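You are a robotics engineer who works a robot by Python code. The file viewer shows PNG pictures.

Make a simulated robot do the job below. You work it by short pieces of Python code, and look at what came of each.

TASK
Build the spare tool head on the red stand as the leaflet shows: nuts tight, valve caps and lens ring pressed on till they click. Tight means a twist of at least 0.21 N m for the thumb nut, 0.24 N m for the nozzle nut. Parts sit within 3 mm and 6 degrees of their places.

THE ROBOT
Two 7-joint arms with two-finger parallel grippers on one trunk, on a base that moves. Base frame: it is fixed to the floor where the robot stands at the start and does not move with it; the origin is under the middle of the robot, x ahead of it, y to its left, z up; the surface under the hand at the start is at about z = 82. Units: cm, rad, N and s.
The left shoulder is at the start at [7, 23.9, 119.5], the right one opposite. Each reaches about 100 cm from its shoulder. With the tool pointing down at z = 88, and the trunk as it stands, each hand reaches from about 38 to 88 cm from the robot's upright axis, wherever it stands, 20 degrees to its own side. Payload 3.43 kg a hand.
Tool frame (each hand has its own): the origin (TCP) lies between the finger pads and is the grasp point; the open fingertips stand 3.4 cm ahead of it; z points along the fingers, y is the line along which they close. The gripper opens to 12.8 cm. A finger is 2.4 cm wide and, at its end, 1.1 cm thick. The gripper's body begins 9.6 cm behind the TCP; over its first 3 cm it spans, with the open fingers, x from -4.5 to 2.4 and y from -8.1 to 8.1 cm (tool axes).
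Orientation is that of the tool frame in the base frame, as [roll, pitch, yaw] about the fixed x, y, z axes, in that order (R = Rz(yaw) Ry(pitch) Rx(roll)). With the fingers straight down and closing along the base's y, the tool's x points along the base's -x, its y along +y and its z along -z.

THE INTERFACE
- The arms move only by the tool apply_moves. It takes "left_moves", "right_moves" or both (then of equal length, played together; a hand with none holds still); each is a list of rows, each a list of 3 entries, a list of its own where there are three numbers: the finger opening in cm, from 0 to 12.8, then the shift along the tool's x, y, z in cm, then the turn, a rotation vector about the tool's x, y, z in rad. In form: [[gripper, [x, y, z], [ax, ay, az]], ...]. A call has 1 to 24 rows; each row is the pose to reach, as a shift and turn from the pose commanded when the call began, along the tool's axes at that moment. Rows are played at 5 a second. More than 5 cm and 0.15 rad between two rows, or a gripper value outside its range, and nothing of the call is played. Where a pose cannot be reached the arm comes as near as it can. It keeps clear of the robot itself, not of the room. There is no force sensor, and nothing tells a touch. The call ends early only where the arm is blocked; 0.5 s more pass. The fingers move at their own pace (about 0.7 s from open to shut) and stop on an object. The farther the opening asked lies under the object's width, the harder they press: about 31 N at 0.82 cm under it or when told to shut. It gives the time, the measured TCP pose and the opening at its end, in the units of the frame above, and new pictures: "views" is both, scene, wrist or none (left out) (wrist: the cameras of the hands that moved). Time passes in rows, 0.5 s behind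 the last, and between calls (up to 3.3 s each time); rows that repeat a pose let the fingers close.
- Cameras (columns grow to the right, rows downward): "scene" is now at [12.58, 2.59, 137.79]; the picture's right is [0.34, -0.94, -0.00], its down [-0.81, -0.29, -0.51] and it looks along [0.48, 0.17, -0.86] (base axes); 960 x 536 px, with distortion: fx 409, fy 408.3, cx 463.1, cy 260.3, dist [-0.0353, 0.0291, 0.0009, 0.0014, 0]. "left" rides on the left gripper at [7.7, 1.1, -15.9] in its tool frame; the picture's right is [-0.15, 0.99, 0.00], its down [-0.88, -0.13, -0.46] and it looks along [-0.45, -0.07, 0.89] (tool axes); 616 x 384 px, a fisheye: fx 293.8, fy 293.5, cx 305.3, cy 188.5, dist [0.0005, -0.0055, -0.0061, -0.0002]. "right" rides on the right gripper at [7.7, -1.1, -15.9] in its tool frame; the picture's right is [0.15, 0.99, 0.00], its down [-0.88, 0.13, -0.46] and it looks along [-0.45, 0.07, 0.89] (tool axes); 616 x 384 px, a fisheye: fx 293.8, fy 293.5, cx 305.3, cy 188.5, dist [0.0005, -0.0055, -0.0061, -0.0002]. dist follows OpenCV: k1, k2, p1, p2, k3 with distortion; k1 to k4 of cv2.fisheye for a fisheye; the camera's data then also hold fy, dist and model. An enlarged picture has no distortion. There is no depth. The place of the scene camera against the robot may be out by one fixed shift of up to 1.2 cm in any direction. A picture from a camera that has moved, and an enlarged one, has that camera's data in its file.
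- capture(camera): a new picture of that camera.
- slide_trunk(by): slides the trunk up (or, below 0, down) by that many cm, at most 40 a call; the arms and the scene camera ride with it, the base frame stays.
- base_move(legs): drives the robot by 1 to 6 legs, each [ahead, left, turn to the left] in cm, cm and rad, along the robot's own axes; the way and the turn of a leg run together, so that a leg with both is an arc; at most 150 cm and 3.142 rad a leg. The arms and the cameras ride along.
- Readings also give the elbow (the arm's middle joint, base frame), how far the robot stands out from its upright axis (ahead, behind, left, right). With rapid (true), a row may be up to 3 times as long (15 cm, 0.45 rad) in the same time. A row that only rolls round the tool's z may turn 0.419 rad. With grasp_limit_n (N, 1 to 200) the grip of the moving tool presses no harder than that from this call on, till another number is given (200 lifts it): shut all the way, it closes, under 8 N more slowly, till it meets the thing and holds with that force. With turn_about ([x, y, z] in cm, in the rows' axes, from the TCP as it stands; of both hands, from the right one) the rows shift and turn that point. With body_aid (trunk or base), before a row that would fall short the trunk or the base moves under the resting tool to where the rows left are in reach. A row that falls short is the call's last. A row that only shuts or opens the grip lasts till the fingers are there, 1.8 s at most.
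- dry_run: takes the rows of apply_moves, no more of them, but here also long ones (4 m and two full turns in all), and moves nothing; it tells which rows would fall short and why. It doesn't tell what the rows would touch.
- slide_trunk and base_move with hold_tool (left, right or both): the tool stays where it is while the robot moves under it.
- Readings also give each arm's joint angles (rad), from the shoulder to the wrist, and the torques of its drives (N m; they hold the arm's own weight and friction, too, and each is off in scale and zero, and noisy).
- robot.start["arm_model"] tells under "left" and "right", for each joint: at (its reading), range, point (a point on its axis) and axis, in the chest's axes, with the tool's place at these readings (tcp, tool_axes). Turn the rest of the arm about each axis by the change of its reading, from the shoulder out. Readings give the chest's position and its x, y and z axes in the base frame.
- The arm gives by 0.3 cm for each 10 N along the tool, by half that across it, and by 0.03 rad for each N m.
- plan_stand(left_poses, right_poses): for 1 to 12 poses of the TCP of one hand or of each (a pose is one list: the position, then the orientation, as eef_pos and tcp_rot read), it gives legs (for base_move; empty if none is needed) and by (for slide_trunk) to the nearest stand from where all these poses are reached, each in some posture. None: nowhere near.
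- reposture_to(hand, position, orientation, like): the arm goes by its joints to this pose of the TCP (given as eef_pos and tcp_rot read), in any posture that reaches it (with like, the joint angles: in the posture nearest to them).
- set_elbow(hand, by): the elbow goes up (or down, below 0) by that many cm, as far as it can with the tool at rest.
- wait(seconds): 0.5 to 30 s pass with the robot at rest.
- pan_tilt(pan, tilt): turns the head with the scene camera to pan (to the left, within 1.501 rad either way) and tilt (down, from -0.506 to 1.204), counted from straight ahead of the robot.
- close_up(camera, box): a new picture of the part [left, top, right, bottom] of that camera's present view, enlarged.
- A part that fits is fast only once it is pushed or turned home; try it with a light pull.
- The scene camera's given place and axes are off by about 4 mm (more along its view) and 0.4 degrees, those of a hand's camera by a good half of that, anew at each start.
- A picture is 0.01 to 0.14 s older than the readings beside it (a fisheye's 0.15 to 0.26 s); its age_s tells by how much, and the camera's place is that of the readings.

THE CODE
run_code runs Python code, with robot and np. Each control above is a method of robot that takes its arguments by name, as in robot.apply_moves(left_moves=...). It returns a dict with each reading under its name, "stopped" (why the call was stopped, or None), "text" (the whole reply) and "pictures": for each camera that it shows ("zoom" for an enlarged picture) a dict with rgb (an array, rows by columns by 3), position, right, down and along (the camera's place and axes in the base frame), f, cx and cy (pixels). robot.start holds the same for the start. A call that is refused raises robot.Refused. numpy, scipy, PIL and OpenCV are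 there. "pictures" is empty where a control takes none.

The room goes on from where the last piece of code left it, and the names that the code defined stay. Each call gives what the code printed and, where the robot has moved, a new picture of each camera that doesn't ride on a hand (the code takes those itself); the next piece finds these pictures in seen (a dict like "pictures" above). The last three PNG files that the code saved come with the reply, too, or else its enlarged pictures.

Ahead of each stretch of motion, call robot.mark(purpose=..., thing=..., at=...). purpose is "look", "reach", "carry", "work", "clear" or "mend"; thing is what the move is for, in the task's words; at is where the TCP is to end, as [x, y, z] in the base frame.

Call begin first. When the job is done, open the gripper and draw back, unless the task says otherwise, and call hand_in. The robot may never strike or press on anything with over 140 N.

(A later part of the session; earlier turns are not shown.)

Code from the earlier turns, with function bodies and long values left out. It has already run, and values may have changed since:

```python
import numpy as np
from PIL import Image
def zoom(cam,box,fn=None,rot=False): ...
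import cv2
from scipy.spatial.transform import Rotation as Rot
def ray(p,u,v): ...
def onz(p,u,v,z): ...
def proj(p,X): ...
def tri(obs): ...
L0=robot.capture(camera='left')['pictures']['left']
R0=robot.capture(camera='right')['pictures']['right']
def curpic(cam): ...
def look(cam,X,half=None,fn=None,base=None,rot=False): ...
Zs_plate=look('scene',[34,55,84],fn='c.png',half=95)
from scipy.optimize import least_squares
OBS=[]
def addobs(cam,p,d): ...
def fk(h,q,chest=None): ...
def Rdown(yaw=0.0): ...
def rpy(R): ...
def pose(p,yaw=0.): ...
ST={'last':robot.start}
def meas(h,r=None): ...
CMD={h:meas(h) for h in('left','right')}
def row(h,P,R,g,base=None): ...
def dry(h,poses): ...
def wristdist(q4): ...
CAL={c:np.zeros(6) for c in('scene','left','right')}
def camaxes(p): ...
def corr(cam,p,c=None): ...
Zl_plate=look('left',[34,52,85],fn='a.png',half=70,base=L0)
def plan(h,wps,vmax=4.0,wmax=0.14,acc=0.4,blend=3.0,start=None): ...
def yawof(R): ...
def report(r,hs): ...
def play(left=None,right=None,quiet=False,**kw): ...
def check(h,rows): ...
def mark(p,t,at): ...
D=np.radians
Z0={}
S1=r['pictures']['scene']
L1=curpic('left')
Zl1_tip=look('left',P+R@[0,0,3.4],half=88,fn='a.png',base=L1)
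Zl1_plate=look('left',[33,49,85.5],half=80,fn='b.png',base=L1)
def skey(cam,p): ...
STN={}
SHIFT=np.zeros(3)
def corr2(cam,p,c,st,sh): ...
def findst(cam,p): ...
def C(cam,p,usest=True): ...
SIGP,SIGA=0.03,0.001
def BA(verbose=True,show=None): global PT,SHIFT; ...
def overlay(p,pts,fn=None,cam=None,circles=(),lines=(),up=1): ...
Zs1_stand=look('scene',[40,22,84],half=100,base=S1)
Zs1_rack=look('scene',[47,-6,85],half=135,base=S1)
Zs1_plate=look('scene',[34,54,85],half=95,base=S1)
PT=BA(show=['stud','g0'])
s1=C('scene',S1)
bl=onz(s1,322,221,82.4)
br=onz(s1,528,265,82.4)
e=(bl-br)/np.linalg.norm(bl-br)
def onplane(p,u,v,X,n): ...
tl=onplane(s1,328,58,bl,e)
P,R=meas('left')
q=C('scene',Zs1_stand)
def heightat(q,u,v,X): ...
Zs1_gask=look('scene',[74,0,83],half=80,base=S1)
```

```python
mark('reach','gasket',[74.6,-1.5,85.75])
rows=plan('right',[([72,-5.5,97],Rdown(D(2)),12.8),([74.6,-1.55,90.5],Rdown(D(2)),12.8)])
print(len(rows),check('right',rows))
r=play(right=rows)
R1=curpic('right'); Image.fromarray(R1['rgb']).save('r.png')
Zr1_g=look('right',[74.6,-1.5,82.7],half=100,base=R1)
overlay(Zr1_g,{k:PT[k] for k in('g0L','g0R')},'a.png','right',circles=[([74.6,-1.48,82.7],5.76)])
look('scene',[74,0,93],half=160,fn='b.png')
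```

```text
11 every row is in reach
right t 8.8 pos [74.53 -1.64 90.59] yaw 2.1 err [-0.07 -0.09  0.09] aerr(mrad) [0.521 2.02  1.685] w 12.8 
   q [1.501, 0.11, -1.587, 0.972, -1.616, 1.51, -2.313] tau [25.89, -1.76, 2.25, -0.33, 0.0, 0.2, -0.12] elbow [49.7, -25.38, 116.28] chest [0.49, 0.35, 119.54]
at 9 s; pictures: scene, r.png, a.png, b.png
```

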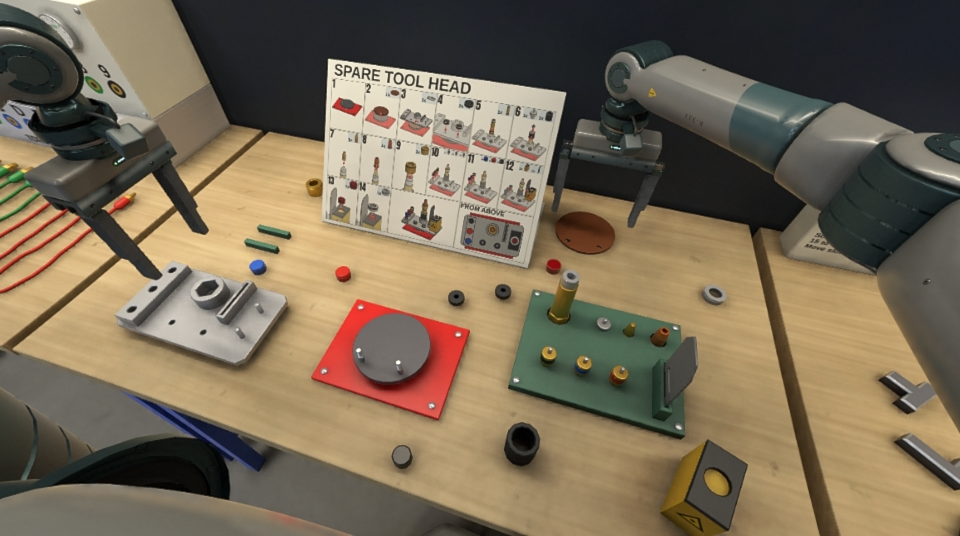

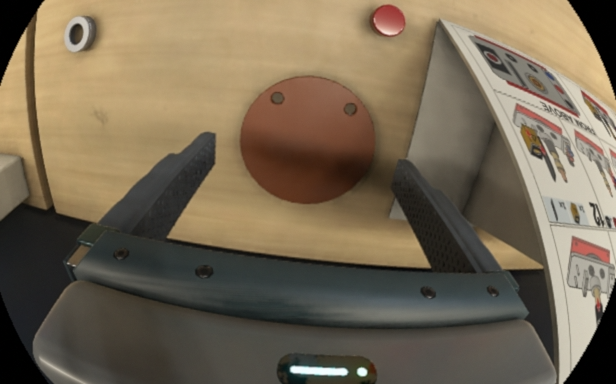

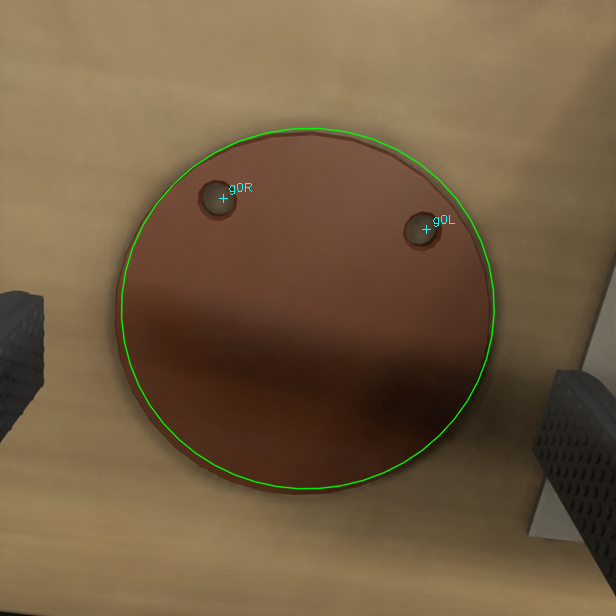

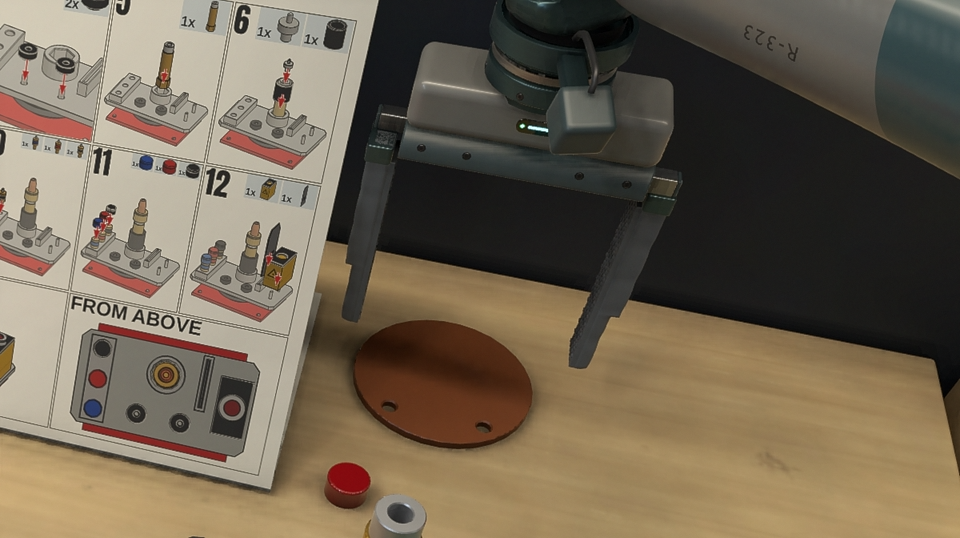

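```python
from scipy.ndimage import map_coordinates, gaussian_filter
def fitcirc(cam,p,X,r,win=0.15,angs=None,fixr=False,A=np.eye(3),sign=0,q=None,n=72,it=2,ret=False):
    """fit a circle lying in plane through X (axes A) to colour edges"""
    q=q or C(cam,p); im=gaussian_filter(p['rgb'].astype(float),(0.8,0.8,0)); X=np.array(X,float)
    t=np.linspace(0,2*np.pi,n,endpoint=False) if angs is None else np.concatenate([np.radians(np.arange(a,b,360/n)) for a,b in angs])
    for k in range(it):
        s=np.linspace(-win,win,41); U=np.stack([np.cos(t),np.sin(t),0*t],1)@A.T
        pts=X+(r+s)[None,:,None]*U[:,None,:]; uv=proj(q,pts.reshape(-1,3))
        v=np.stack([map_coordinates(im[...,c],[uv[:,1],uv[:,0]],order=1,mode='nearest') for c in range(3)],1).reshape(len(t),41,3)
        g=np.gradient(v,axis=1); g=np.linalg.norm(g,axis=2) if sign==0 else np.maximum(0,sign*g.sum(2))
        g=gaussian_filter(g,(0,1.2)); j=g.argmax(1); w=g.max(1); w=np.minimum(w/np.median(w+1e-6),1.)
        rr=r+s[j]; xy=np.stack([rr*np.cos(t),rr*np.sin(t)],1)
        f=lambda x:(np.linalg.norm(xy-x[:2],axis=1)-(r if fixr else x[2]))*w
        so=least_squares(f,[0,0,r],loss='cauchy',f_scale=0.015)
        X=X+A@[so.x[0],so.x[1],0]; r=r if fixr else so.x[2]; win*=0.7
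    return X,r,float(np.median(np.abs(f(so.x))))
def obscirc(name,cam,p,X,r,**kw):
    X2,r2,e=fitcirc(cam,p,X,r,**kw); uv=proj(C(cam,p),X2)[0]
    OBS[:]=[o for o in OBS if not(o[2]==name and o[0]==cam and np.allclose(o[1]['position'],p['position'],atol=0.02))]
    addobs(cam,p,{name:tuple(uv)}); print(name,cam,X2,'r %.3f e %.3f'%(r2,e)); return X2,r2
addobs('right',Zr1_g,dict(g0R=(217,199),g0L=(422,230),leafback=(528,535)))
obscirc('g0C','right',Zr1_g,[74.7,-1.65,82.7],5.75,angs=[(-130,130)])
obscirc('g0C','right',Z0['gasket','right'],[74.65,-1.5,82.7],5.75,angs=[(-60,120)])
obscirc('g0C','scene',Zs1_gask,[74.6,-1.5,82.7],5.75,angs=[(-85,85)])
Zr1_ring=look('right',[66,-24,83],half=22,fn='a.png',base=R1)
Zr1_lens=look('right',[63,3,83],half=32,fn='b.png',base=R1)
P,R=meas('right')
Zr1_tip=look('right',P+R@[0,0,3.4],half=125,fn='c.png',base=R1)
PT=BA(show=['g0','leaf','stud'])
```

```text
g0C right [74.835 -1.631 82.7  ] r 5.799 e 0.009
g0C right [74.714 -1.474 82.7  ] r 5.792 e 0.005
g0C scene [74.65  -1.427 82.7  ] r 5.763 e 0.007
scene [ 0.042  0.522 -0.226] [-0.047  8.484  0.386]
left [ 0.051  0.119 -0.032] [ 0.423 -2.367 -0.817]
right [ 0.199 -0.085  0.068] [-3.659 -4.859  2.087]
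shift [-0.495 -0.476  0.091] rms 0.01787728964303185
   scene [ 12.58   2.59 137.79] [-0.014  0.005  0.017] [ 0.004  0.343 -0.153]
   left [ 37.9   26.73 124.32] [ 0.007 -0.001 -0.011] [-0.091 -0.117 -0.927]
   right [ 42.18 -16.4  128.86] [ 0.006 -0.015  0.01 ] [-0.544 -0.967 -0.782]
   left [ 35.13  46.37 114.95] [-0.002 -0.003  0.013] [-0.195 -0.153  0.887]
   scene [ 13.59   3.12 138.95] [ 0.013 -0.006 -0.017] [-0.179 -0.41  -0.03 ]
   right [ 66.88  -3.2  106.54] [-0.009  0.022 -0.013] [0.32  0.504 0.348]
g0C [74.612 -1.462 82.816] [0.03, 0.01, 0.01]
g0L [70.859  1.404 82.917] [0.02, 0.02, 0.01]
g0R [71.051 -4.586 82.926] [0.01, 0.01, 0.0]
leafback [80.609  7.847 82.57 ] [0.02, 0.01, 0.01]
studL [34.167 25.103 88.302] [0.03, 0.01, 0.02, 0.01]
studR [34.373 19.151 88.314] [0.02, 0.0, 0.0, 0.01]
at 9 s; pictures: a.png, b.png, c.png
```

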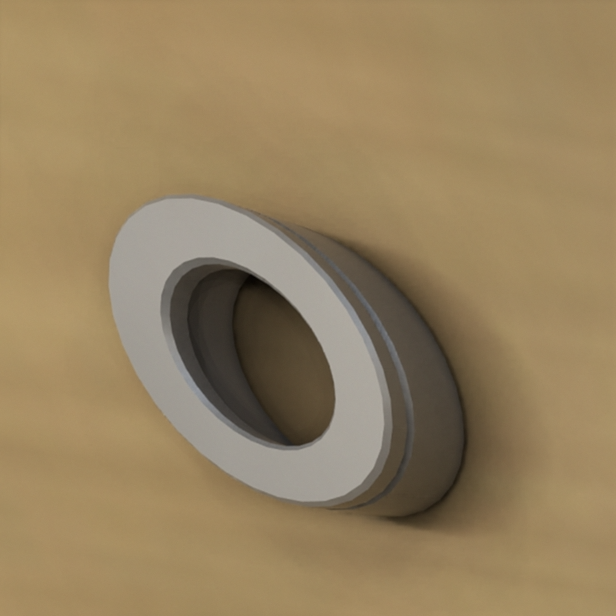

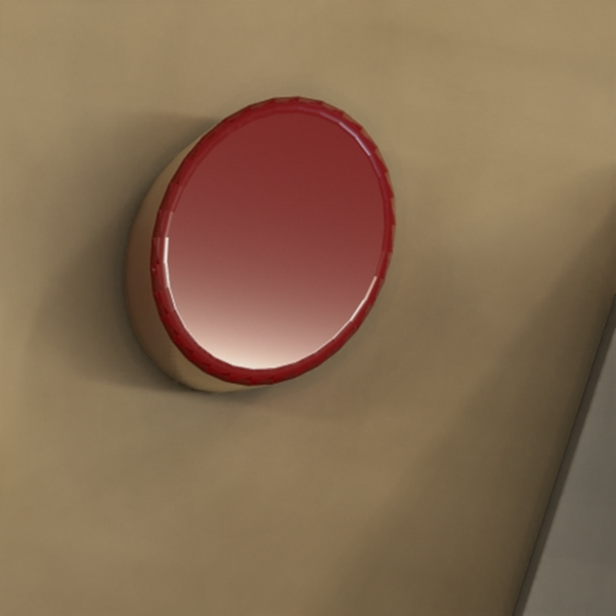

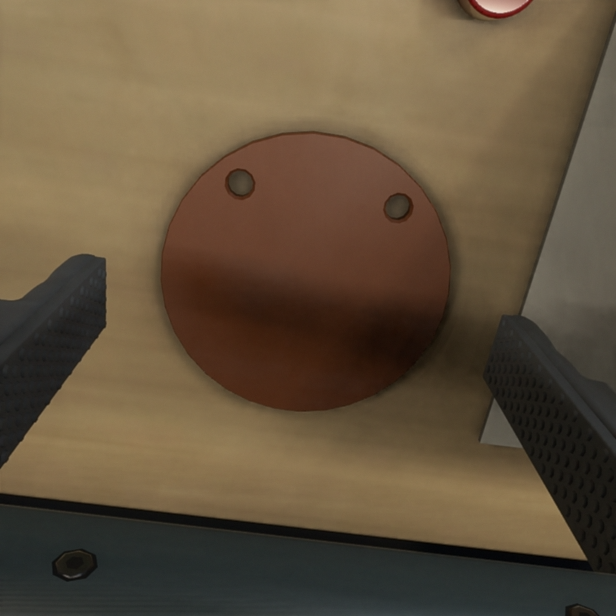

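```python
MNT={}
def addmount(h,p,r):
    P,R=meas(h,r); MNT.setdefault(h,[]).append((R.T@(np.array(p['position'])-P),R.T@camaxes(p)))
addmount('left',L0,robot.start); addmount('right',R0,robot.start); addmount('right',R1,ST['last'])
for h in MNT:
    for t,M in MNT[h]: print(h,t,Rot.from_matrix(M).as_euler('ZYX',degrees=True))
print(ST['last']['text'])
S2=curpic('scene'); L2=curpic('left'); addmount('left',L2,ST['last']); print(MNT['left'][-1][0],Rot.from_matrix(MNT['left'][-1][1]).as_euler('ZYX',degrees=True))
Zs2_g=look('scene',[74,-1,85],half=80,base=S2,fn='a.png')
P,R=meas('right')
Zr1_ta=look('right',P+R@[0,-6.5,3.4],half=25,fn='b.png',base=R1)
Zr1_tb=look('right',P+R@[0,6.5,3.4],half=25,fn='c.png',base=R1)
```

```text
left [  7.6     1.021 -15.834] [ 98.423  -0.021 -27.101]
right [  7.697  -1.086 -15.873] [ 81.588  -0.066 -27.094]
right [  7.734  -1.27  -15.935] [ 81.655  -0.079 -27.062]
time: 8.8
left_eef_pos: [35.97, 54.05, 99.0]
left_tcp_rot: [3.139, -0.005, -1.538]
left_width: 8.02
left_joint angles: [1.475, 1.705, -1.382, 2.192, -1.504, 1.637, -1.049]
left_joint torques: [3.56, 2.73, 9.81, -0.75, 0.17, -0.18, -0.09]
left_elbow: [4.37, 66.8, 120.37]
right_eef_pos: [74.53, -1.64, 90.59]
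right_tcp_rot: [3.141, -0.002, -3.105]
right_width: 12.8
right_joint angles: [1.501, 0.11, -1.587, 0.972, -1.616, 1.51, -2.313]
right_joint torques: [25.89, -1.76, 2.25, -0.33, 0.0, 0.2, -0.12]
right_elbow: [49.7, -25.38, 116.28]
right joints allow a turn about the tool's z of: [5.236, -0.524]
trunk travel left (down, up): [-67.5, 26.5]
robot x, y, heading: [0.01, -0.21, 0.001]
stands out: [80.0, 29.9, 74.2, 32.6]
chest position: [0.49, 0.35, 119.54]
chest axes: [[1.0, 0.0, -0.0034], [0.0, 1.0, -0.002], [0.0034, 0.002, 1.0]]
head pan, tilt: [0.346, 0.848]
[  7.728   1.143 -15.919] [ 98.379  -0.027 -27.176]
at 9 s; pictures: a.png, b.png, c.png
```

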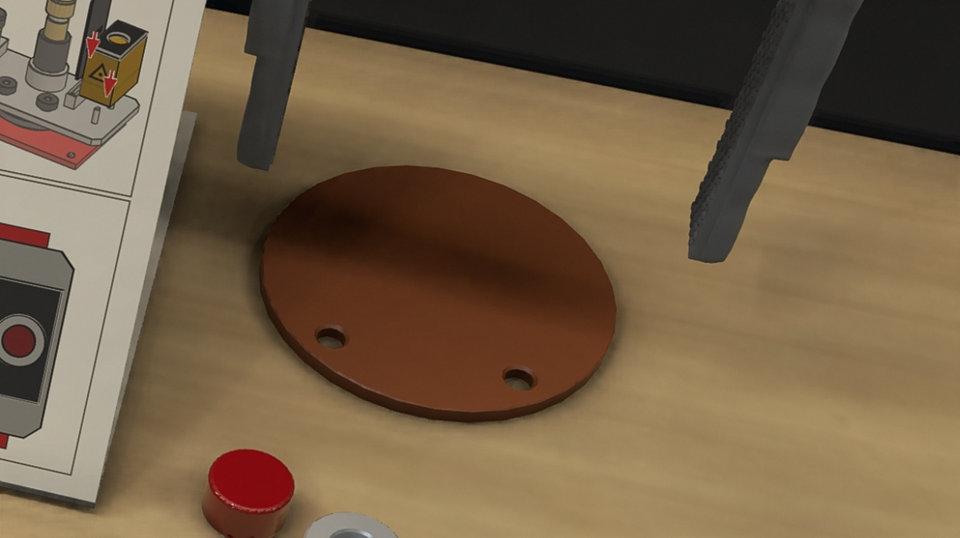

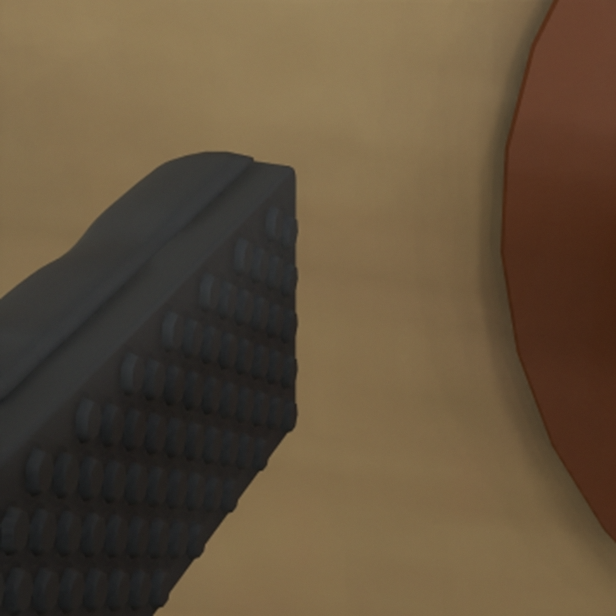

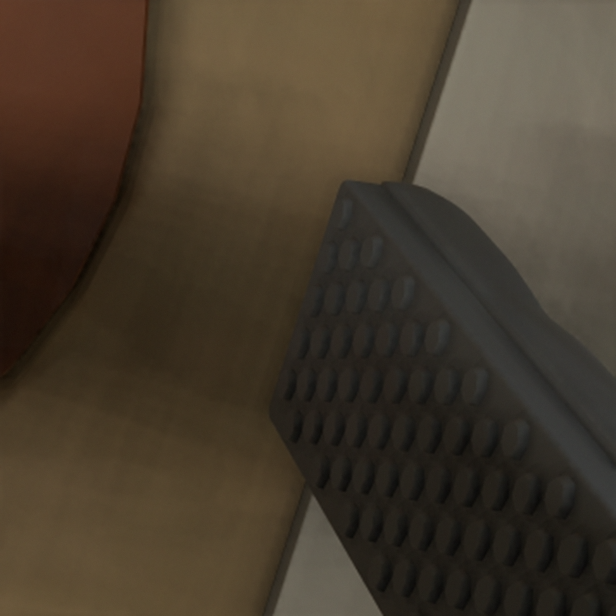

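```python
MOUNT={'left':(np.array([7.7,1.1,-15.9]),Rot.from_euler('ZYX',[98.4,-0.03,-27.12],degrees=True).as_matrix()),
       'right':(np.array([7.7,-1.1,-15.9]),Rot.from_euler('ZYX',[81.6,-0.03,-27.1],degrees=True).as_matrix())}
def toolfromcam(h,p):
    t,M=MOUNT[h]; R=camaxes(p)@M.T; return np.array(p['position'],float)-R@t,R
TCPR={}  # station key -> TCP reading
def station(cam,p,r=None):
    k=findst(cam,p)
    if k is None: k=skey(cam,p); STN[k]=np.zeros(6)
    if r is not None and cam!='scene': TCPR[k]=meas(cam,r)
    if cam!='scene': PIV[k]=toolfromcam(cam,p)
    else: PIV[k]=(np.array(p['position'],float),np.eye(3))
    return k
PIV={}
def corr2(cam,p,c,st,sh):
    Cm=camaxes(p); q=dict(p); piv=toolfromcam(cam,p)[0] if cam!='scene' else np.array(p['position'],float)
    Rs=Rot.from_rotvec(st[3:]).as_matrix()
    pos=piv+Rs@(np.array(p['position'],float)+Cm@c[:3]-piv)+st[:3]+(sh if cam=='scene' else 0)
    C2=Rs@Cm@Rot.from_rotvec(c[3:]).as_matrix()
    q['position']=pos; q['right'],q['down'],q['along']=C2[:,0],C2[:,1],C2[:,2]
    return q
def tool(h,p):
    k=findst(h,p); P,R=toolfromcam(h,p)
    if k is None: return P,R
    return P+STN[k][:3],Rot.from_rotvec(STN[k][3:]).as_matrix()@R
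TOBS=[] # (cam,pic,handstation key,sx,sy,w,u,v)
def addtip(cam,p,k,w,d):
    q={a:b for a,b in p.items() if a!='rgb'}
    for (sx,sy),(u,v) in d.items(): TOBS.append((cam,q,k,sx,sy,w,u,v))
LEVEL=[['sFL','sFR','sNL','sNR'],['rFR','rNL','rNR','rFL'],['studL','studR'],['vK','vB','vR'],['nut1','nut2'],['g0L','g0R'],['p0vF','p0vM','p0vN'],['p0hL','p0hR'],['p0pF','p0pN']]
TIP=np.array([1.17,0.14])
SIG=dict(cp=0.06,ca=0.001,tp=0.06,ta=0.001)
from scipy.sparse import lil_matrix
def BA(verbose=True,show=None,nst=6):
    global SHIFT,PT,TIP
    for o in OBS+TOBS: station(o[0],o[1])
    keys=list(STN)
    names=[];X0=[]
    for n in sorted(set(o[2] for o in OBS)):
        os_=[o for o in OBS if o[2]==n]; ps=np.array([o[1]['position'] for o in os_])
        if np.ptp(ps,axis=0).max()>5:
            names.append(n); X0.append(PT[n] if n in PT else tri([(C(o[0],o[1]),o[3],o[4]) for o in os_])[0])
    ob=[o for o in OBS if o[2] in names]; n1=len(ob); al=ob+TOBS
    ki=np.array([keys.index(findst(o[0],o[1])) for o in al])
    cams=['scene','left','right']; ci=np.array([cams.index(o[0]) for o in al]); ni=np.array([names.index(o[2]) for o in ob])
    CM=np.array([camaxes(o[1]) for o in al]); PO=np.array([o[1]['position'] for o in al],float)
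    DC=np.array([camaxes(o[1]).T@ray(o[1],o[-2],o[-1])[1] for o in al])
    PV=np.array([PIV[k][0] for k in keys]); RV=np.array([PIV[k][1] for k in keys])
    tk=np.array([keys.index(o[2]) for o in TOBS],int); tsx=np.array([o[3] for o in TOBS]); tsy=np.array([o[4] for o in TOBS]); tw=np.array([o[5] for o in TOBS])
    sig=np.array([[.25,.25,.4,.005,.005,.005],[.15,.15,.2,.003,.003,.003],[.15,.15,.2,.003,.003,.003]])
    nk=len(keys); rk=np.array([i for i,k in enumerate(keys) if k in TCPR],int)
    rd=np.array([np.concatenate([TCPR[keys[i]][0]-PV[i],Rot.from_matrix(TCPR[keys[i]][1]@RV[i].T).as_rotvec()]) for i in rk])
    lev=[[names.index(n) for n in g if n in names] for g in LEVEL]; lev=[g for g in lev if len(g)>1]
    s1=np.array([SIG['cp']]*3+[SIG['ca']]*3); s2=np.array([SIG['tp']]*3+[SIG['ta']]*3)
    def un(x): return x[:18].reshape(3,6),x[18:21],x[21:23],x[23:23+6*nk].reshape(nk,6),x[23+6*nk:].reshape(-1,3)
    def res(x):
        cal,sh,tp,st,X=un(x); Rs=Rot.from_rotvec(st[:,3:]).as_matrix(); Rc=Rot.from_rotvec(cal[:,3:]).as_matrix()
        mv=lambda A,b:np.einsum('nij,nj->ni',A,b)
        o=PV[ki]+mv(Rs[ki],PO+mv(CM,cal[ci,:3])-PV[ki])+st[ki,:3]+(ci==0)[:,None]*sh
        d=mv(Rs[ki],mv(CM,mv(Rc[ci],DC)))
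        XT=PV[tk]+st[tk,:3]+mv(Rs[tk],mv(RV[tk],np.stack([tsx*tp[0],tsy*(tw/2+tp[1]),3.4+0*tw],1)))
        w=np.concatenate([X[ni],XT])-o; e=w-d*(w*d).sum(1)[:,None]
        e=e/0.02; e=e/np.sqrt(np.sqrt(1+(e**2).sum(1)/6.))[:,None]
        return np.concatenate([e.ravel(),(cal/sig).ravel(),sh/0.6,(st/s1).ravel(),((st[rk]-rd)/s2).ravel()]+[(X[g,2]-X[g,2].mean())/0.02 for g in lev])
    x0=np.concatenate([np.concatenate([CAL[c] for c in cams]),SHIFT,TIP,np.array([STN[k] for k in keys]).ravel(),np.array(X0).ravel()])
    s=least_squares(res,x0,method='lm',max_nfev=8*len(x0))
    cal,sh,TIP,st,X=un(s.x); SHIFT=sh.copy()
    for i,c in enumerate(cams): CAL[c]=cal[i].copy()
    for i,k in enumerate(keys): STN[k]=st[i].copy()
    PT=dict(zip(names,X))
    rr=np.linalg.norm(res(s.x)[:3*len(al)].reshape(-1,3),axis=1)*0.02
    if verbose:
        for c in cams: print(c,CAL[c][:3],CAL[c][3:]*1000)
        print('shift',SHIFT,'tip',TIP,'rms %.3f'%np.sqrt((rr**2).mean()),'tipres',rr[n1:][-8:])
        for i,k in list(enumerate(keys))[-nst:]: print('  ',k[0],PV[i]+st[i,:3],'vs cam',st[i,:3],st[i,3:]*1000,*(('vs tcp',st[i,:3]-rd[list(rk).index(i)][:3]) if k in TCPR else ()))
        for n in names:
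            r_=[float(round(r,2)) for r,o in zip(rr,ob) if o[2]==n]
            if show is None or any(n.startswith(s_) for s_ in show) or max(r_)>0.05: print(n,PT[n],r_)
    return PT
station('left',L0,robot.start); station('right',R0,robot.start); kl=station('left',L1,ST['last']); kr=station('right',R1,ST['last'])
print(L1['position'],L2['position'],S1['position'],S2['position'])
addtip('right',Zr1_ta,kr,12.8,{(1,-1):(296,168),(-1,-1):(296,428)})
addtip('right',Zr1_tb,kr,12.8,{(1,1):(344,181),(-1,1):(271,412)})
addtip('scene',Zs2_g,kr,12.8,{(1,1):(270,169),(1,-1):(689,258)})
addtip('left',Zl1_tip,kl,8.02,{(1,-1):(108,290),(-1,-1):(134,386),(1,1):(493,238)})
addobs('scene',Zs2_g,dict(g0L=(331,338),g0R=(519,379)))
obscirc('g0C','scene',Zs2_g,[74.6,-1.5,82.85],5.75,angs=[(-85,85)])
Zs2_stand=look('scene',[40,22,84],half=100,base=S2); overlay(Zs2_stand,PT,'a.png','scene')
Zs2_rack=look('scene',[47,-6,85],half=135,base=S2); overlay(Zs2_rack,PT,'b.png','scene')
PT=BA(show=['g0','leaf','stud'],nst=9)
```

```text
[ 35.13  46.37 114.95] [ 35.12  46.37 114.96] [ 13.59   3.12 138.95] [ 13.67   3.22 139.29]
g0C scene [74.542 -1.448 82.85 ] r 5.742 e 0.008
scene [ 0.06   0.272 -0.197] [ 0.337  7.4   -1.255]
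left [0.139 0.1   0.166] [ 0.448 -1.484 -3.12 ]
right [-0.049 -0.007  0.309] [-3.776 -3.117  0.739]
shift [-0.758 -0.638 -0.117] tip [1.169 0.115] rms 0.020 tipres [0.04  0.016 0.023 0.078 0.053 0.019 0.017 0.024]
   scene [ 12.55    2.585 137.823] vs cam [-0.03  -0.005  0.033] [-0.012  0.536 -0.429]
   left [ 45.525  25.65  108.423] vs cam [-0.039 -0.002  0.022] [-0.146 -0.095 -0.424] vs tcp [ 0.055 -0.08  -0.047]
   right [ 49.867 -15.325 112.993] vs cam [ 0.004 -0.031  0.041] [ 0.015 -0.315 -0.128] vs tcp [ 0.007 -0.025  0.013]
   left [35.966 54.063 99.022] vs cam [0.029 0.028 0.006] [-0.465 -0.141  0.455] vs tcp [-0.004  0.013  0.022]
   scene [ 13.598   3.109 138.903] vs cam [ 0.008 -0.011 -0.047] [ 0.212 -0.424 -0.198]
   right [74.491 -1.684 90.578] vs cam [-0.005  0.149 -0.043] [ 0.865 -0.146  0.488] vs tcp [-0.039 -0.044 -0.012]
   scene [ 13.684   3.23  139.303] vs cam [0.014 0.01  0.013] [-0.505 -0.235  0.433]
g0C [74.894 -1.471 82.481] [0.05, 0.01, 0.02, 0.03]
g0L [71.123  1.4   82.535] [0.03, 0.02, 0.02, 0.02]
g0R [71.334 -4.619 82.543] [0.02, 0.01, 0.03, 0.03]
leafback [80.927  7.902 82.193] [0.03, 0.02, 0.02]
studL [34.189 25.153 87.979] [0.02, 0.01, 0.02, 0.01]
studR [34.411 19.173 87.979] [0.01, 0.0, 0.0, 0.01]
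at 9 s; pictures: a.png, b.png
```

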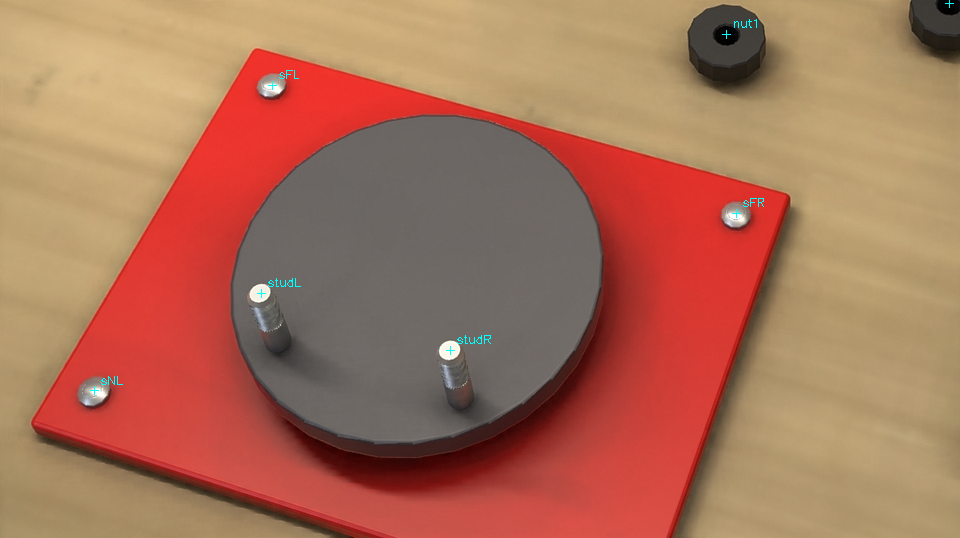

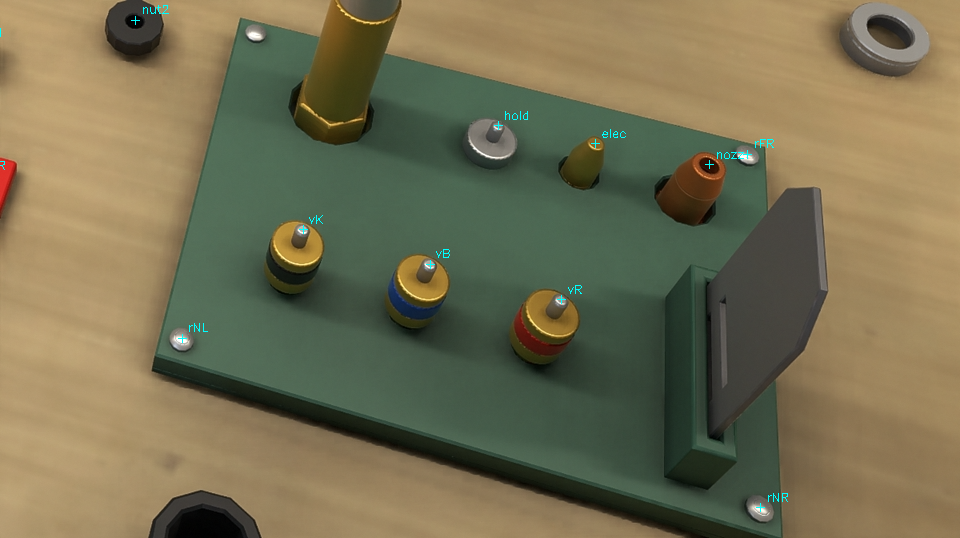

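```python
addobs('scene',Zs2_stand,dict(sFL=(271,85),sFR=(736,214),sNL=(94,391),studL=(260,293),studR=(450,350)))
addobs('scene',Zs2_rack,dict(rNL=(181,339),rNR=(760,508),vK=(302,229),vB=(429,264),vR=(561,299)))
PT=BA(show=['g0','stud'],nst=2)
Pt,Rt=tool('right',R1); err=Pt-CMD['right'][0]; print('arm err',err)
g=PT['g0C']; tgt=np.array([g[0],g[1],85.52])-err; print(tgt)
mark('reach','gasket',tgt)
rows=plan('right',[(tgt,Rdown(D(2)),12.8)],vmax=1.6)
r=play(right=rows)
R2=curpic('right'); kr=station('right',R2,r); print('cam tool',tool('right',R2)[0])
S3=curpic('scene')
Zs3_g=look('scene',[74,-1,84],half=80,base=S3,fn='a.png')
Zr2_g=look('right',[74.9,-1.5,82.5],half=130,base=R2,fn='b.png')
```

```text
scene [ 0.058  0.28  -0.289] [ 0.923  7.49  -0.971]
left [0.139 0.1   0.152] [ 0.371 -1.53  -3.087]
right [-0.05  -0.003  0.296] [-3.637 -3.094  0.778]
shift [-0.734 -0.624 -0.2  ] tip [1.17  0.119] rms 0.020 tipres [0.039 0.017 0.023 0.083 0.06  0.018 0.017 0.024]
   right [74.488 -1.686 90.576] vs cam [-0.008  0.148 -0.044] [ 0.872 -0.15   0.49 ] vs tcp [-0.042 -0.046 -0.014]
   scene [ 13.657   3.217 139.276] vs cam [-0.013 -0.003 -0.014] [-0.091 -0.665  0.145]
g0C [74.88  -1.477 82.504] [0.04, 0.01, 0.02, 0.02]
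g0L [71.114  1.395 82.548] [0.03, 0.01, 0.02, 0.03]
g0R [71.324 -4.622 82.554] [0.02, 0.01, 0.03, 0.03]
studL [34.185 25.158 87.995] [0.03, 0.01, 0.01, 0.0, 0.01]
studR [34.408 19.171 87.994] [0.01, 0.0, 0.0, 0.02, 0.01]
arm err [-0.112 -0.136  0.076]
[74.993 -1.341 85.444]
right t 10.2 pos [74.99 -1.52 85.95] yaw 1.9 err [-0.003 -0.179  0.506] aerr(mrad) [-10.62    0.642  -2.309] w 12.8 
   q [1.442, 0.068, -1.611, 0.883, -1.646, 1.457, -2.353] tau [22.1, -1.94, 0.13, -0.29, 0.21, -0.31, -0.27] elbow [49.58, -23.64, 113.7] chest [0.17, 0.19, 119.53]
cam tool [74.822 -1.454 85.89 ]
at 10 s; pictures: scene, a.png, b.png
```

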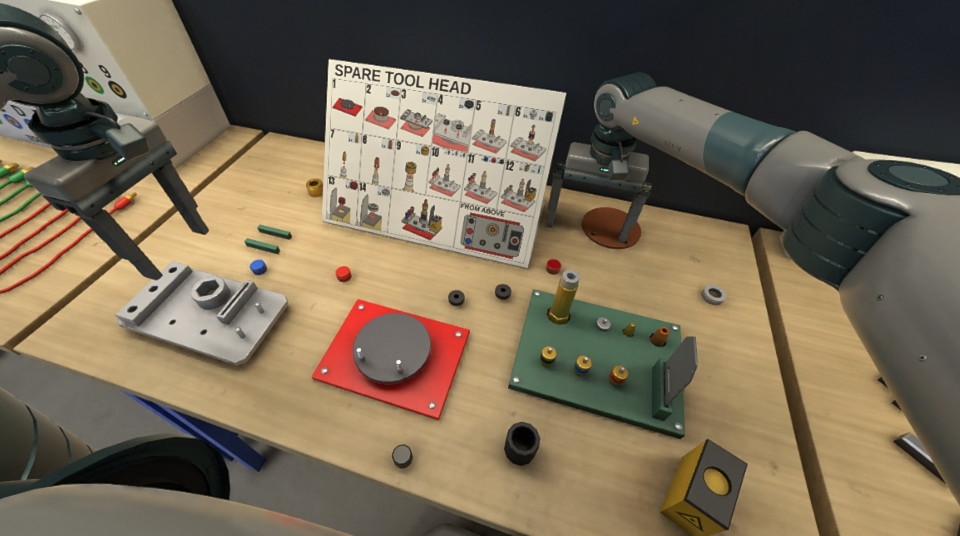

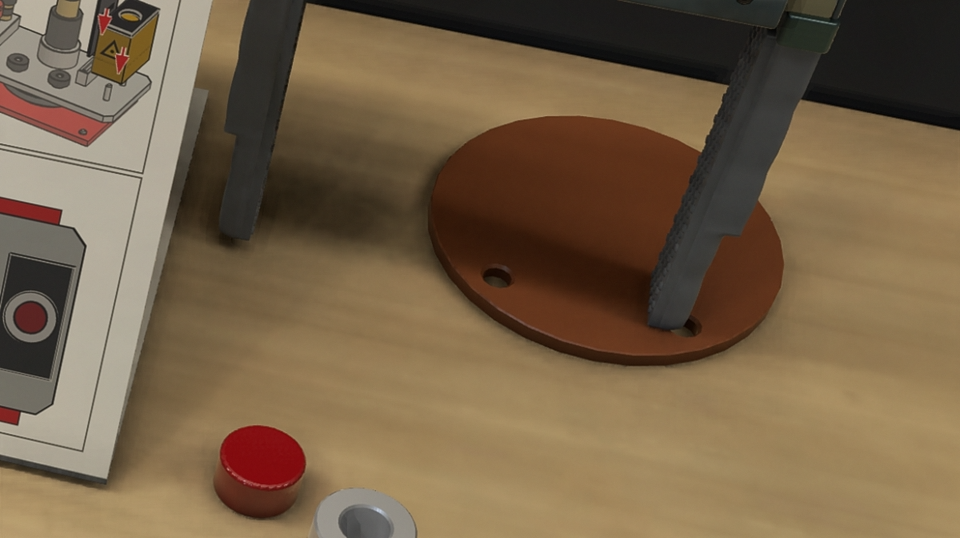

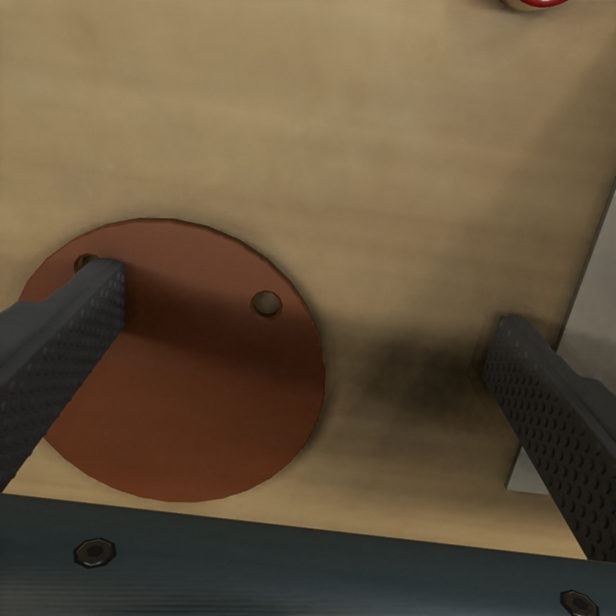

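```python
q=C('right',Zr2_g); print(onz(q,267,303,82.53))
q=C('scene',Zs3_g); hl=onz(q,498,276,82.53); hr=onz(q,686,325,82.53); print(hl,hr,np.degrees(np.arctan2(-(hl-hr)[0],(hl-hr)[1])))
c0=hl+(PT['g0C']-PT['g0L']); c0[2]=82.52
print(fitcirc('scene',Zs3_g,c0,5.76,angs=[(-20,85)],fixr=True))
g1,_,_=fitcirc('right',Zr2_g,c0,5.78,angs=[(-10,120)],fixr=True); print(g1)
overlay(Zs3_g,{},'a.png','scene',circles=[(g1,5.77)])
print(dry('right',[(np.array([g1[0],g1[1],85.4]),Rdown(D(2)))]))
```

```text
[74.428 -3.111 82.53 ]
[74.588 -3.125 82.53 ] [74.403 -9.194 82.53 ] -1.7436936840165687
(array([78.111, -6.111, 82.52 ]), 5.76, 0.007982288150602455)
[78.241 -6.223 82.52 ]
every row is in reach
at 10 s; pictures: scene, a.png
```

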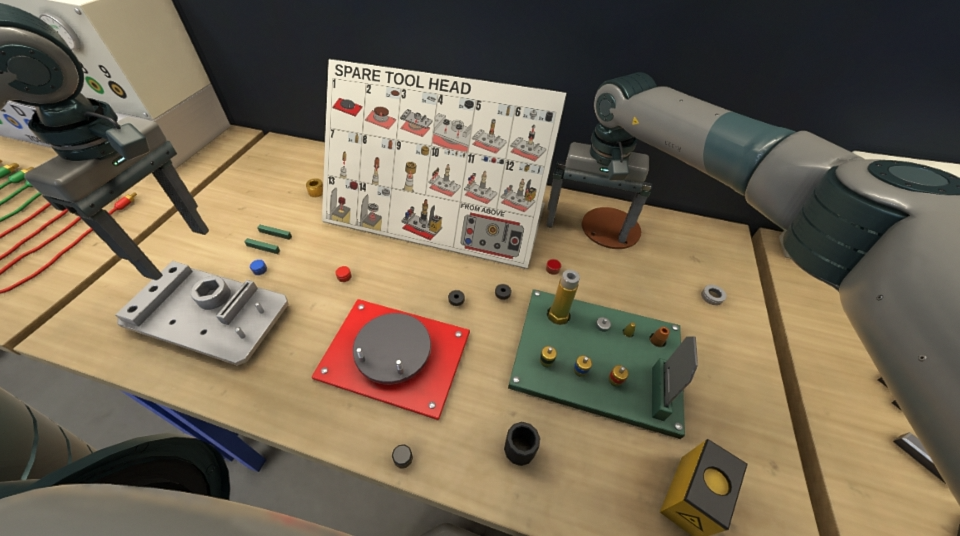

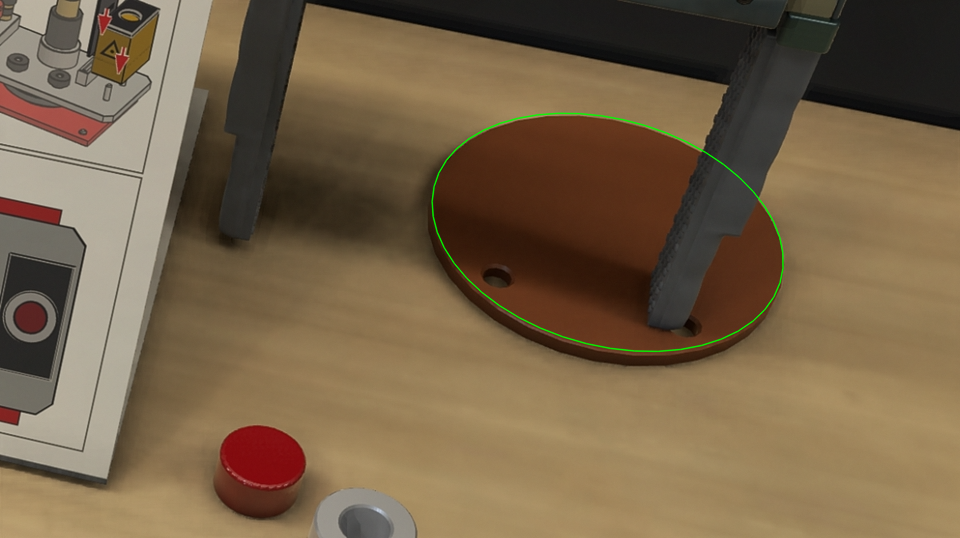

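```python
mark('mend','gasket',[78.2,-6.05,85.45])
P0=CMD['right'][0]
rows=plan('right',[([P0[0],P0[1],87.6],Rdown(D(2)),12.8),([78.2,-6.05,87.6],Rdown(D(-2)),12.8),([78.2,-6.05,86.7],Rdown(D(-2)),12.8)],vmax=2.0,blend=1.0)
r=play(right=rows)
R3=curpic('right'); kr=station('right',R3,r); print('cam tool',tool('right',R3)[0])
S4=curpic('scene')
Zs4_g=look('scene',[77,-5,84],half=80,base=S4)
Zr3_g=look('right',[78.1,-6.1,82.5],half=130,base=R3)
g1,_,_=fitcirc('right',Zr3_g,[78.1,-6.1,82.5],5.78,angs=[(-60,60),(130,230)],win=0.3); print(g1)
overlay(Zs4_g,{},'a.png','scene',circles=[(g1,5.77)]); overlay(Zr3_g,{},'b.png','right',circles=[(g1,5.77)])
```

```text
right t 11.7 pos [78.23 -6.1  86.77] yaw -1.9 err [ 0.03 -0.05  0.07] aerr(mrad) [-3.419  5.12   1.323] w 12.8 
   q [1.454, 0.087, -1.595, 0.752, -1.625, 1.463, -2.44] tau [26.68, -1.35, 0.67, 0.3, -0.16, 0.16, -0.11] elbow [49.81, -24.25, 114.53] chest [0.5, 0.3, 119.54]
cam tool [78.119 -6.191 86.838]
[78.062 -5.957 82.5  ]
at 12 s; pictures: scene, a.png, b.png
```

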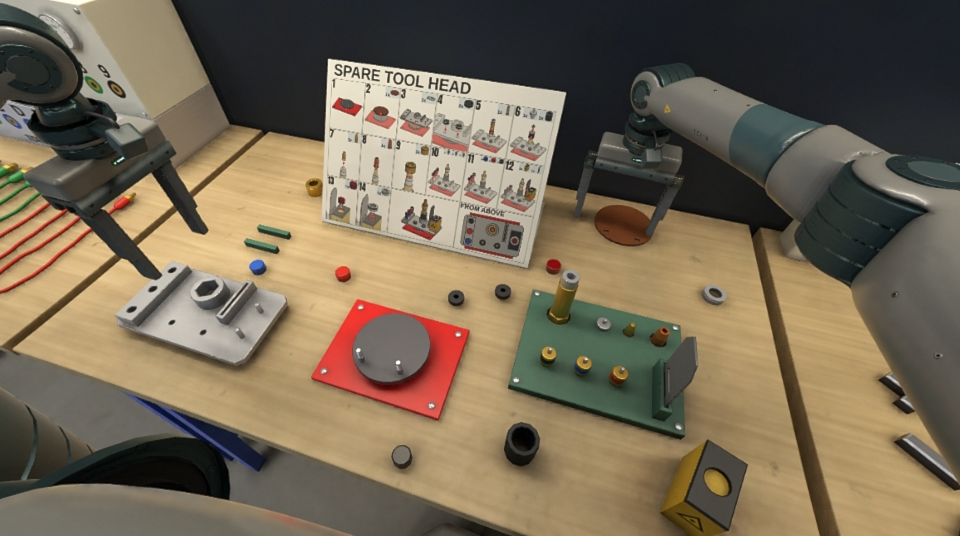

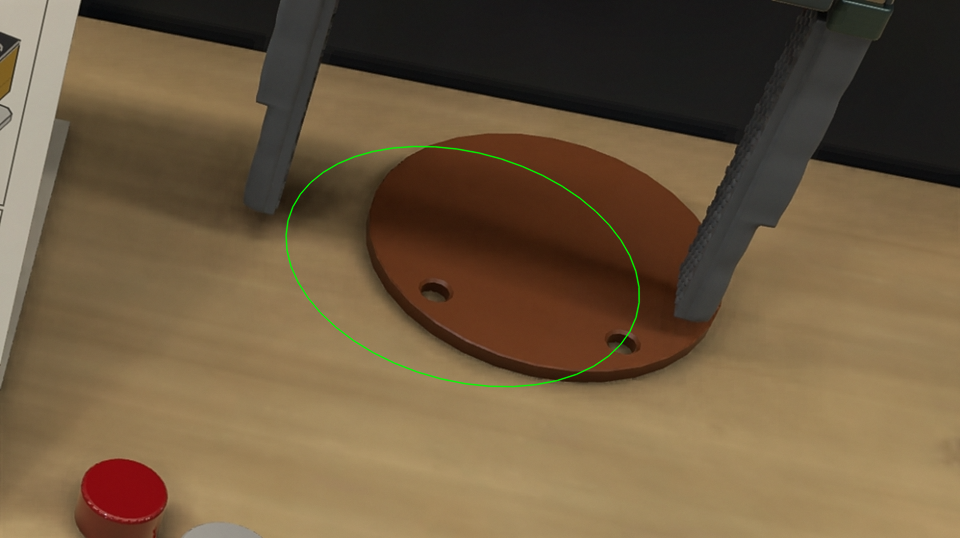

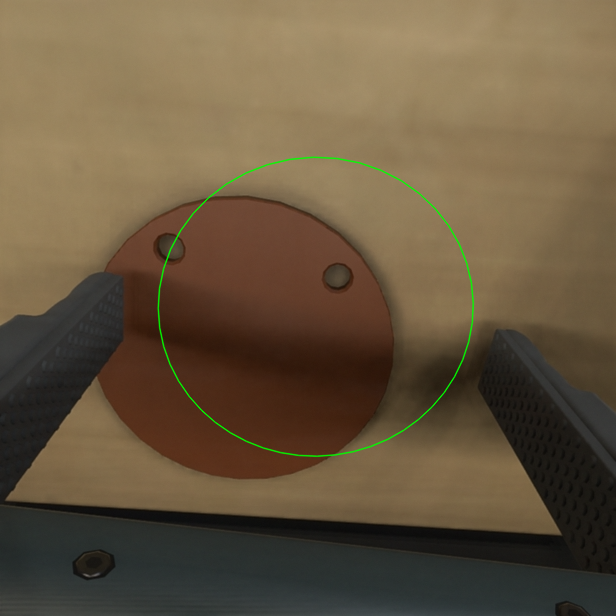

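```python
def gask(cam,p,c0):
    X,r,e=fitcirc(cam,p,c0,5.77,angs=[(-40,85)],win=0.5,fixr=True,it=3); return X,e
q=C('right',Zr3_g); hl=onz(q,338,277,82.52); hr=onz(q,170,248,82.52); print('before',hl,hr,np.degrees(np.arctan2(-(hl-hr)[0],(hl-hr)[1])))
def gcen(hl,hr):
    e=(hl-hr)/np.linalg.norm(hl-hr); return (hl+hr)/2+3.66*np.array([e[1],-e[0],0])
print(gcen(PT['g0L'],PT['g0R']),PT['g0C'],gcen(hl,hr))
r=robot.wait(seconds=1.0); ST['last']=r
Zr3b=look('right',[78.1,-6.1,82.5],half=130,base=R3)
g1,e=gask('right',Zr3b,gcen(hl,hr)); print(g1,e, gask('right',Zr3_g,gcen(hl,hr)))
overlay(Zr3b,[hl,hr],'b.png','right',circles=[(g1,5.77)])
print(dry('right',[(np.array([g1[0],g1[1],85.4]),Rdown(D(-2)))]))
```

```text
before [76.181 -5.359 82.52 ] [ 75.82  -11.289  82.52 ] -3.4784361801420984
[74.877 -1.485 82.551] [74.88  -1.477 82.504] [79.654 -8.546 82.52 ]
[79.766 -8.598 82.52 ] 0.011833816796154147 (array([79.522, -8.588, 82.52 ]), 0.008597150114118247)
every row is in reach
at 13 s; pictures: scene, b.png
```

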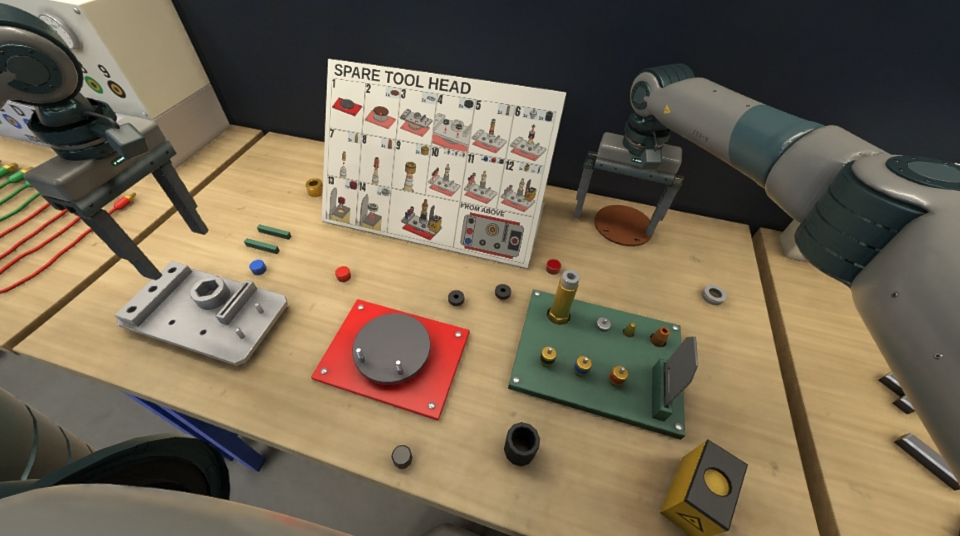

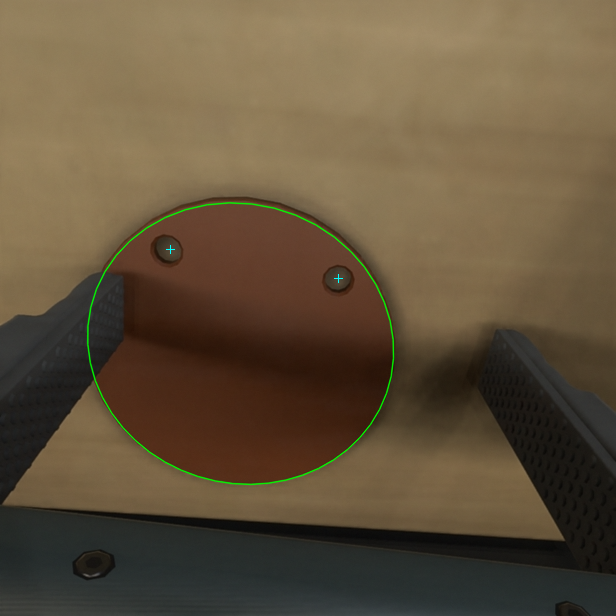

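```python
mark('reach','gasket',[79.7,-8.45,85.45])
rows=plan('right',[([79.68,-8.47,86.5],Rdown(D(-3.5)),12.8)],vmax=2.0)
r=play(right=rows)
R4=curpic('right'); kr=station('right',R4,r); Pt,Rt=tool('right',R4); print('cam tool',Pt)
Zr4_g=look('right',[79.6,-8.55,82.5],half=130,base=R4)
g1,rr,e=fitcirc('right',Zr4_g,[79.6,-8.55,82.52],5.77,angs=[(-70,70)],win=0.25,sign=1,fixr=True); print(g1,rr,e,'rel tool',g1-Pt)
overlay(Zr4_g,[hl,hr],'b.png','right',circles=[(g1,5.77)])
```

```text
right t 13.9 pos [79.65 -8.63 86.38] yaw -3.5 err [-0.03 -0.16 -0.12] aerr(mrad) [-4.645 -0.719  0.492] w 12.8 
   q [1.452, 0.089, -1.593, 0.672, -1.623, 1.456, -2.492] tau [26.64, -0.73, 0.3, 0.11, -0.16, 0.11, -0.12] elbow [49.55, -24.58, 114.38] chest [0.49, 0.29, 119.54]
cam tool [79.734 -8.564 86.629]
[79.974 -8.573 82.52 ] 5.77 0.009575936530622275 rel tool [ 0.24  -0.009 -4.109]
at 14 s; pictures: scene, b.png
```

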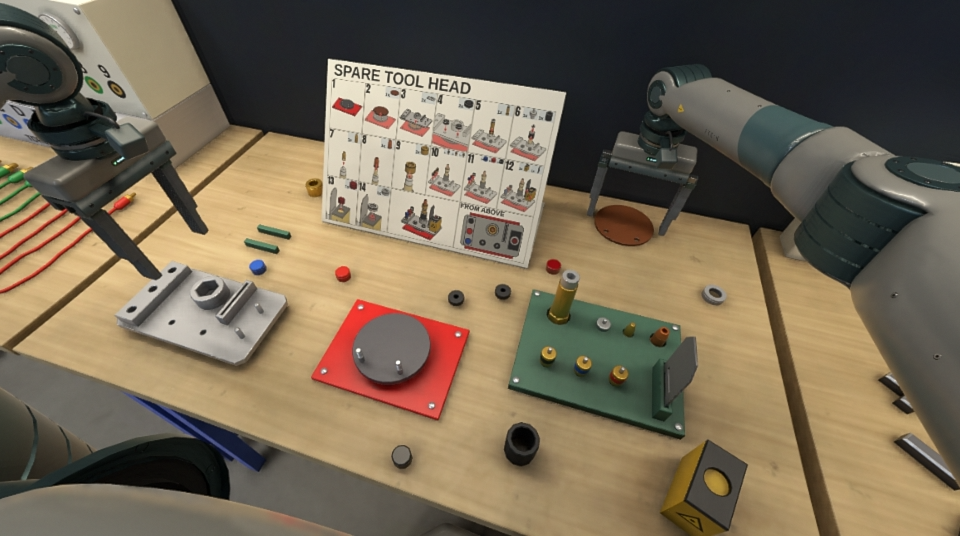

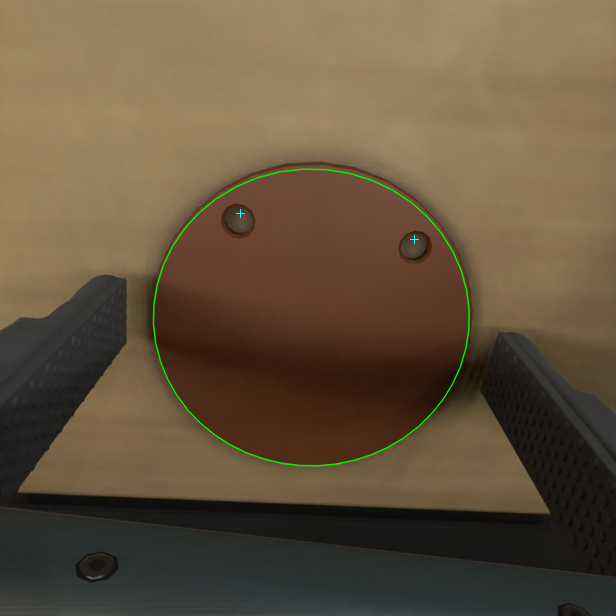

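```python
def grip(h,g,n=1,**kw):
    P,R=CMD[h]; return play(**{h:[(P,R,g)]*n},**kw)
tg=np.array([79.85,-8.47,85.44]); Rg=Rdown(D(-3.5))
mark('reach','gasket',tg)
rows=plan('right',[(tg,Rg,12.8)],vmax=1.2)
r=play(right=rows)
if abs(meas('right')[0][2]-85.5)<0.28:
    r=grip('right',10.9,grasp_limit_n=22)
    R5=curpic('right'); Zr5_g=look('right',[79.8,-8.55,82.5],half=130,base=R5,fn='b.png')
    Zs5=look('scene',[79.8,-8.55,83],half=80,fn='a.png')
```

```text
right t 15.0 pos [79.72 -8.53 85.47] yaw -3.5 err [-0.13 -0.06  0.03] aerr(mrad) [-4.706 -1.717  0.489] w 12.8 
   q [1.438, 0.077, -1.595, 0.642, -1.627, 1.442, -2.508] tau [26.51, -0.86, 0.35, -0.61, -0.04, 0.2, -0.15] elbow [49.49, -23.98, 113.67] chest [0.48, 0.29, 119.54]
right t 16.2 pos [79.72 -8.48 85.47] yaw -3.6 err [-0.13 -0.01  0.03] aerr(mrad) [-5.458  2.342 -1.501] w 11.46 
   q [1.438, 0.073, -1.595, 0.639, -1.625, 1.443, -2.51] tau [26.32, -1.33, 0.18, 0.35, 0.06, 0.18, -0.11] elbow [49.61, -23.57, 113.73] chest [0.48, 0.29, 119.54]
at 16 s; pictures: scene, b.png, a.png
```

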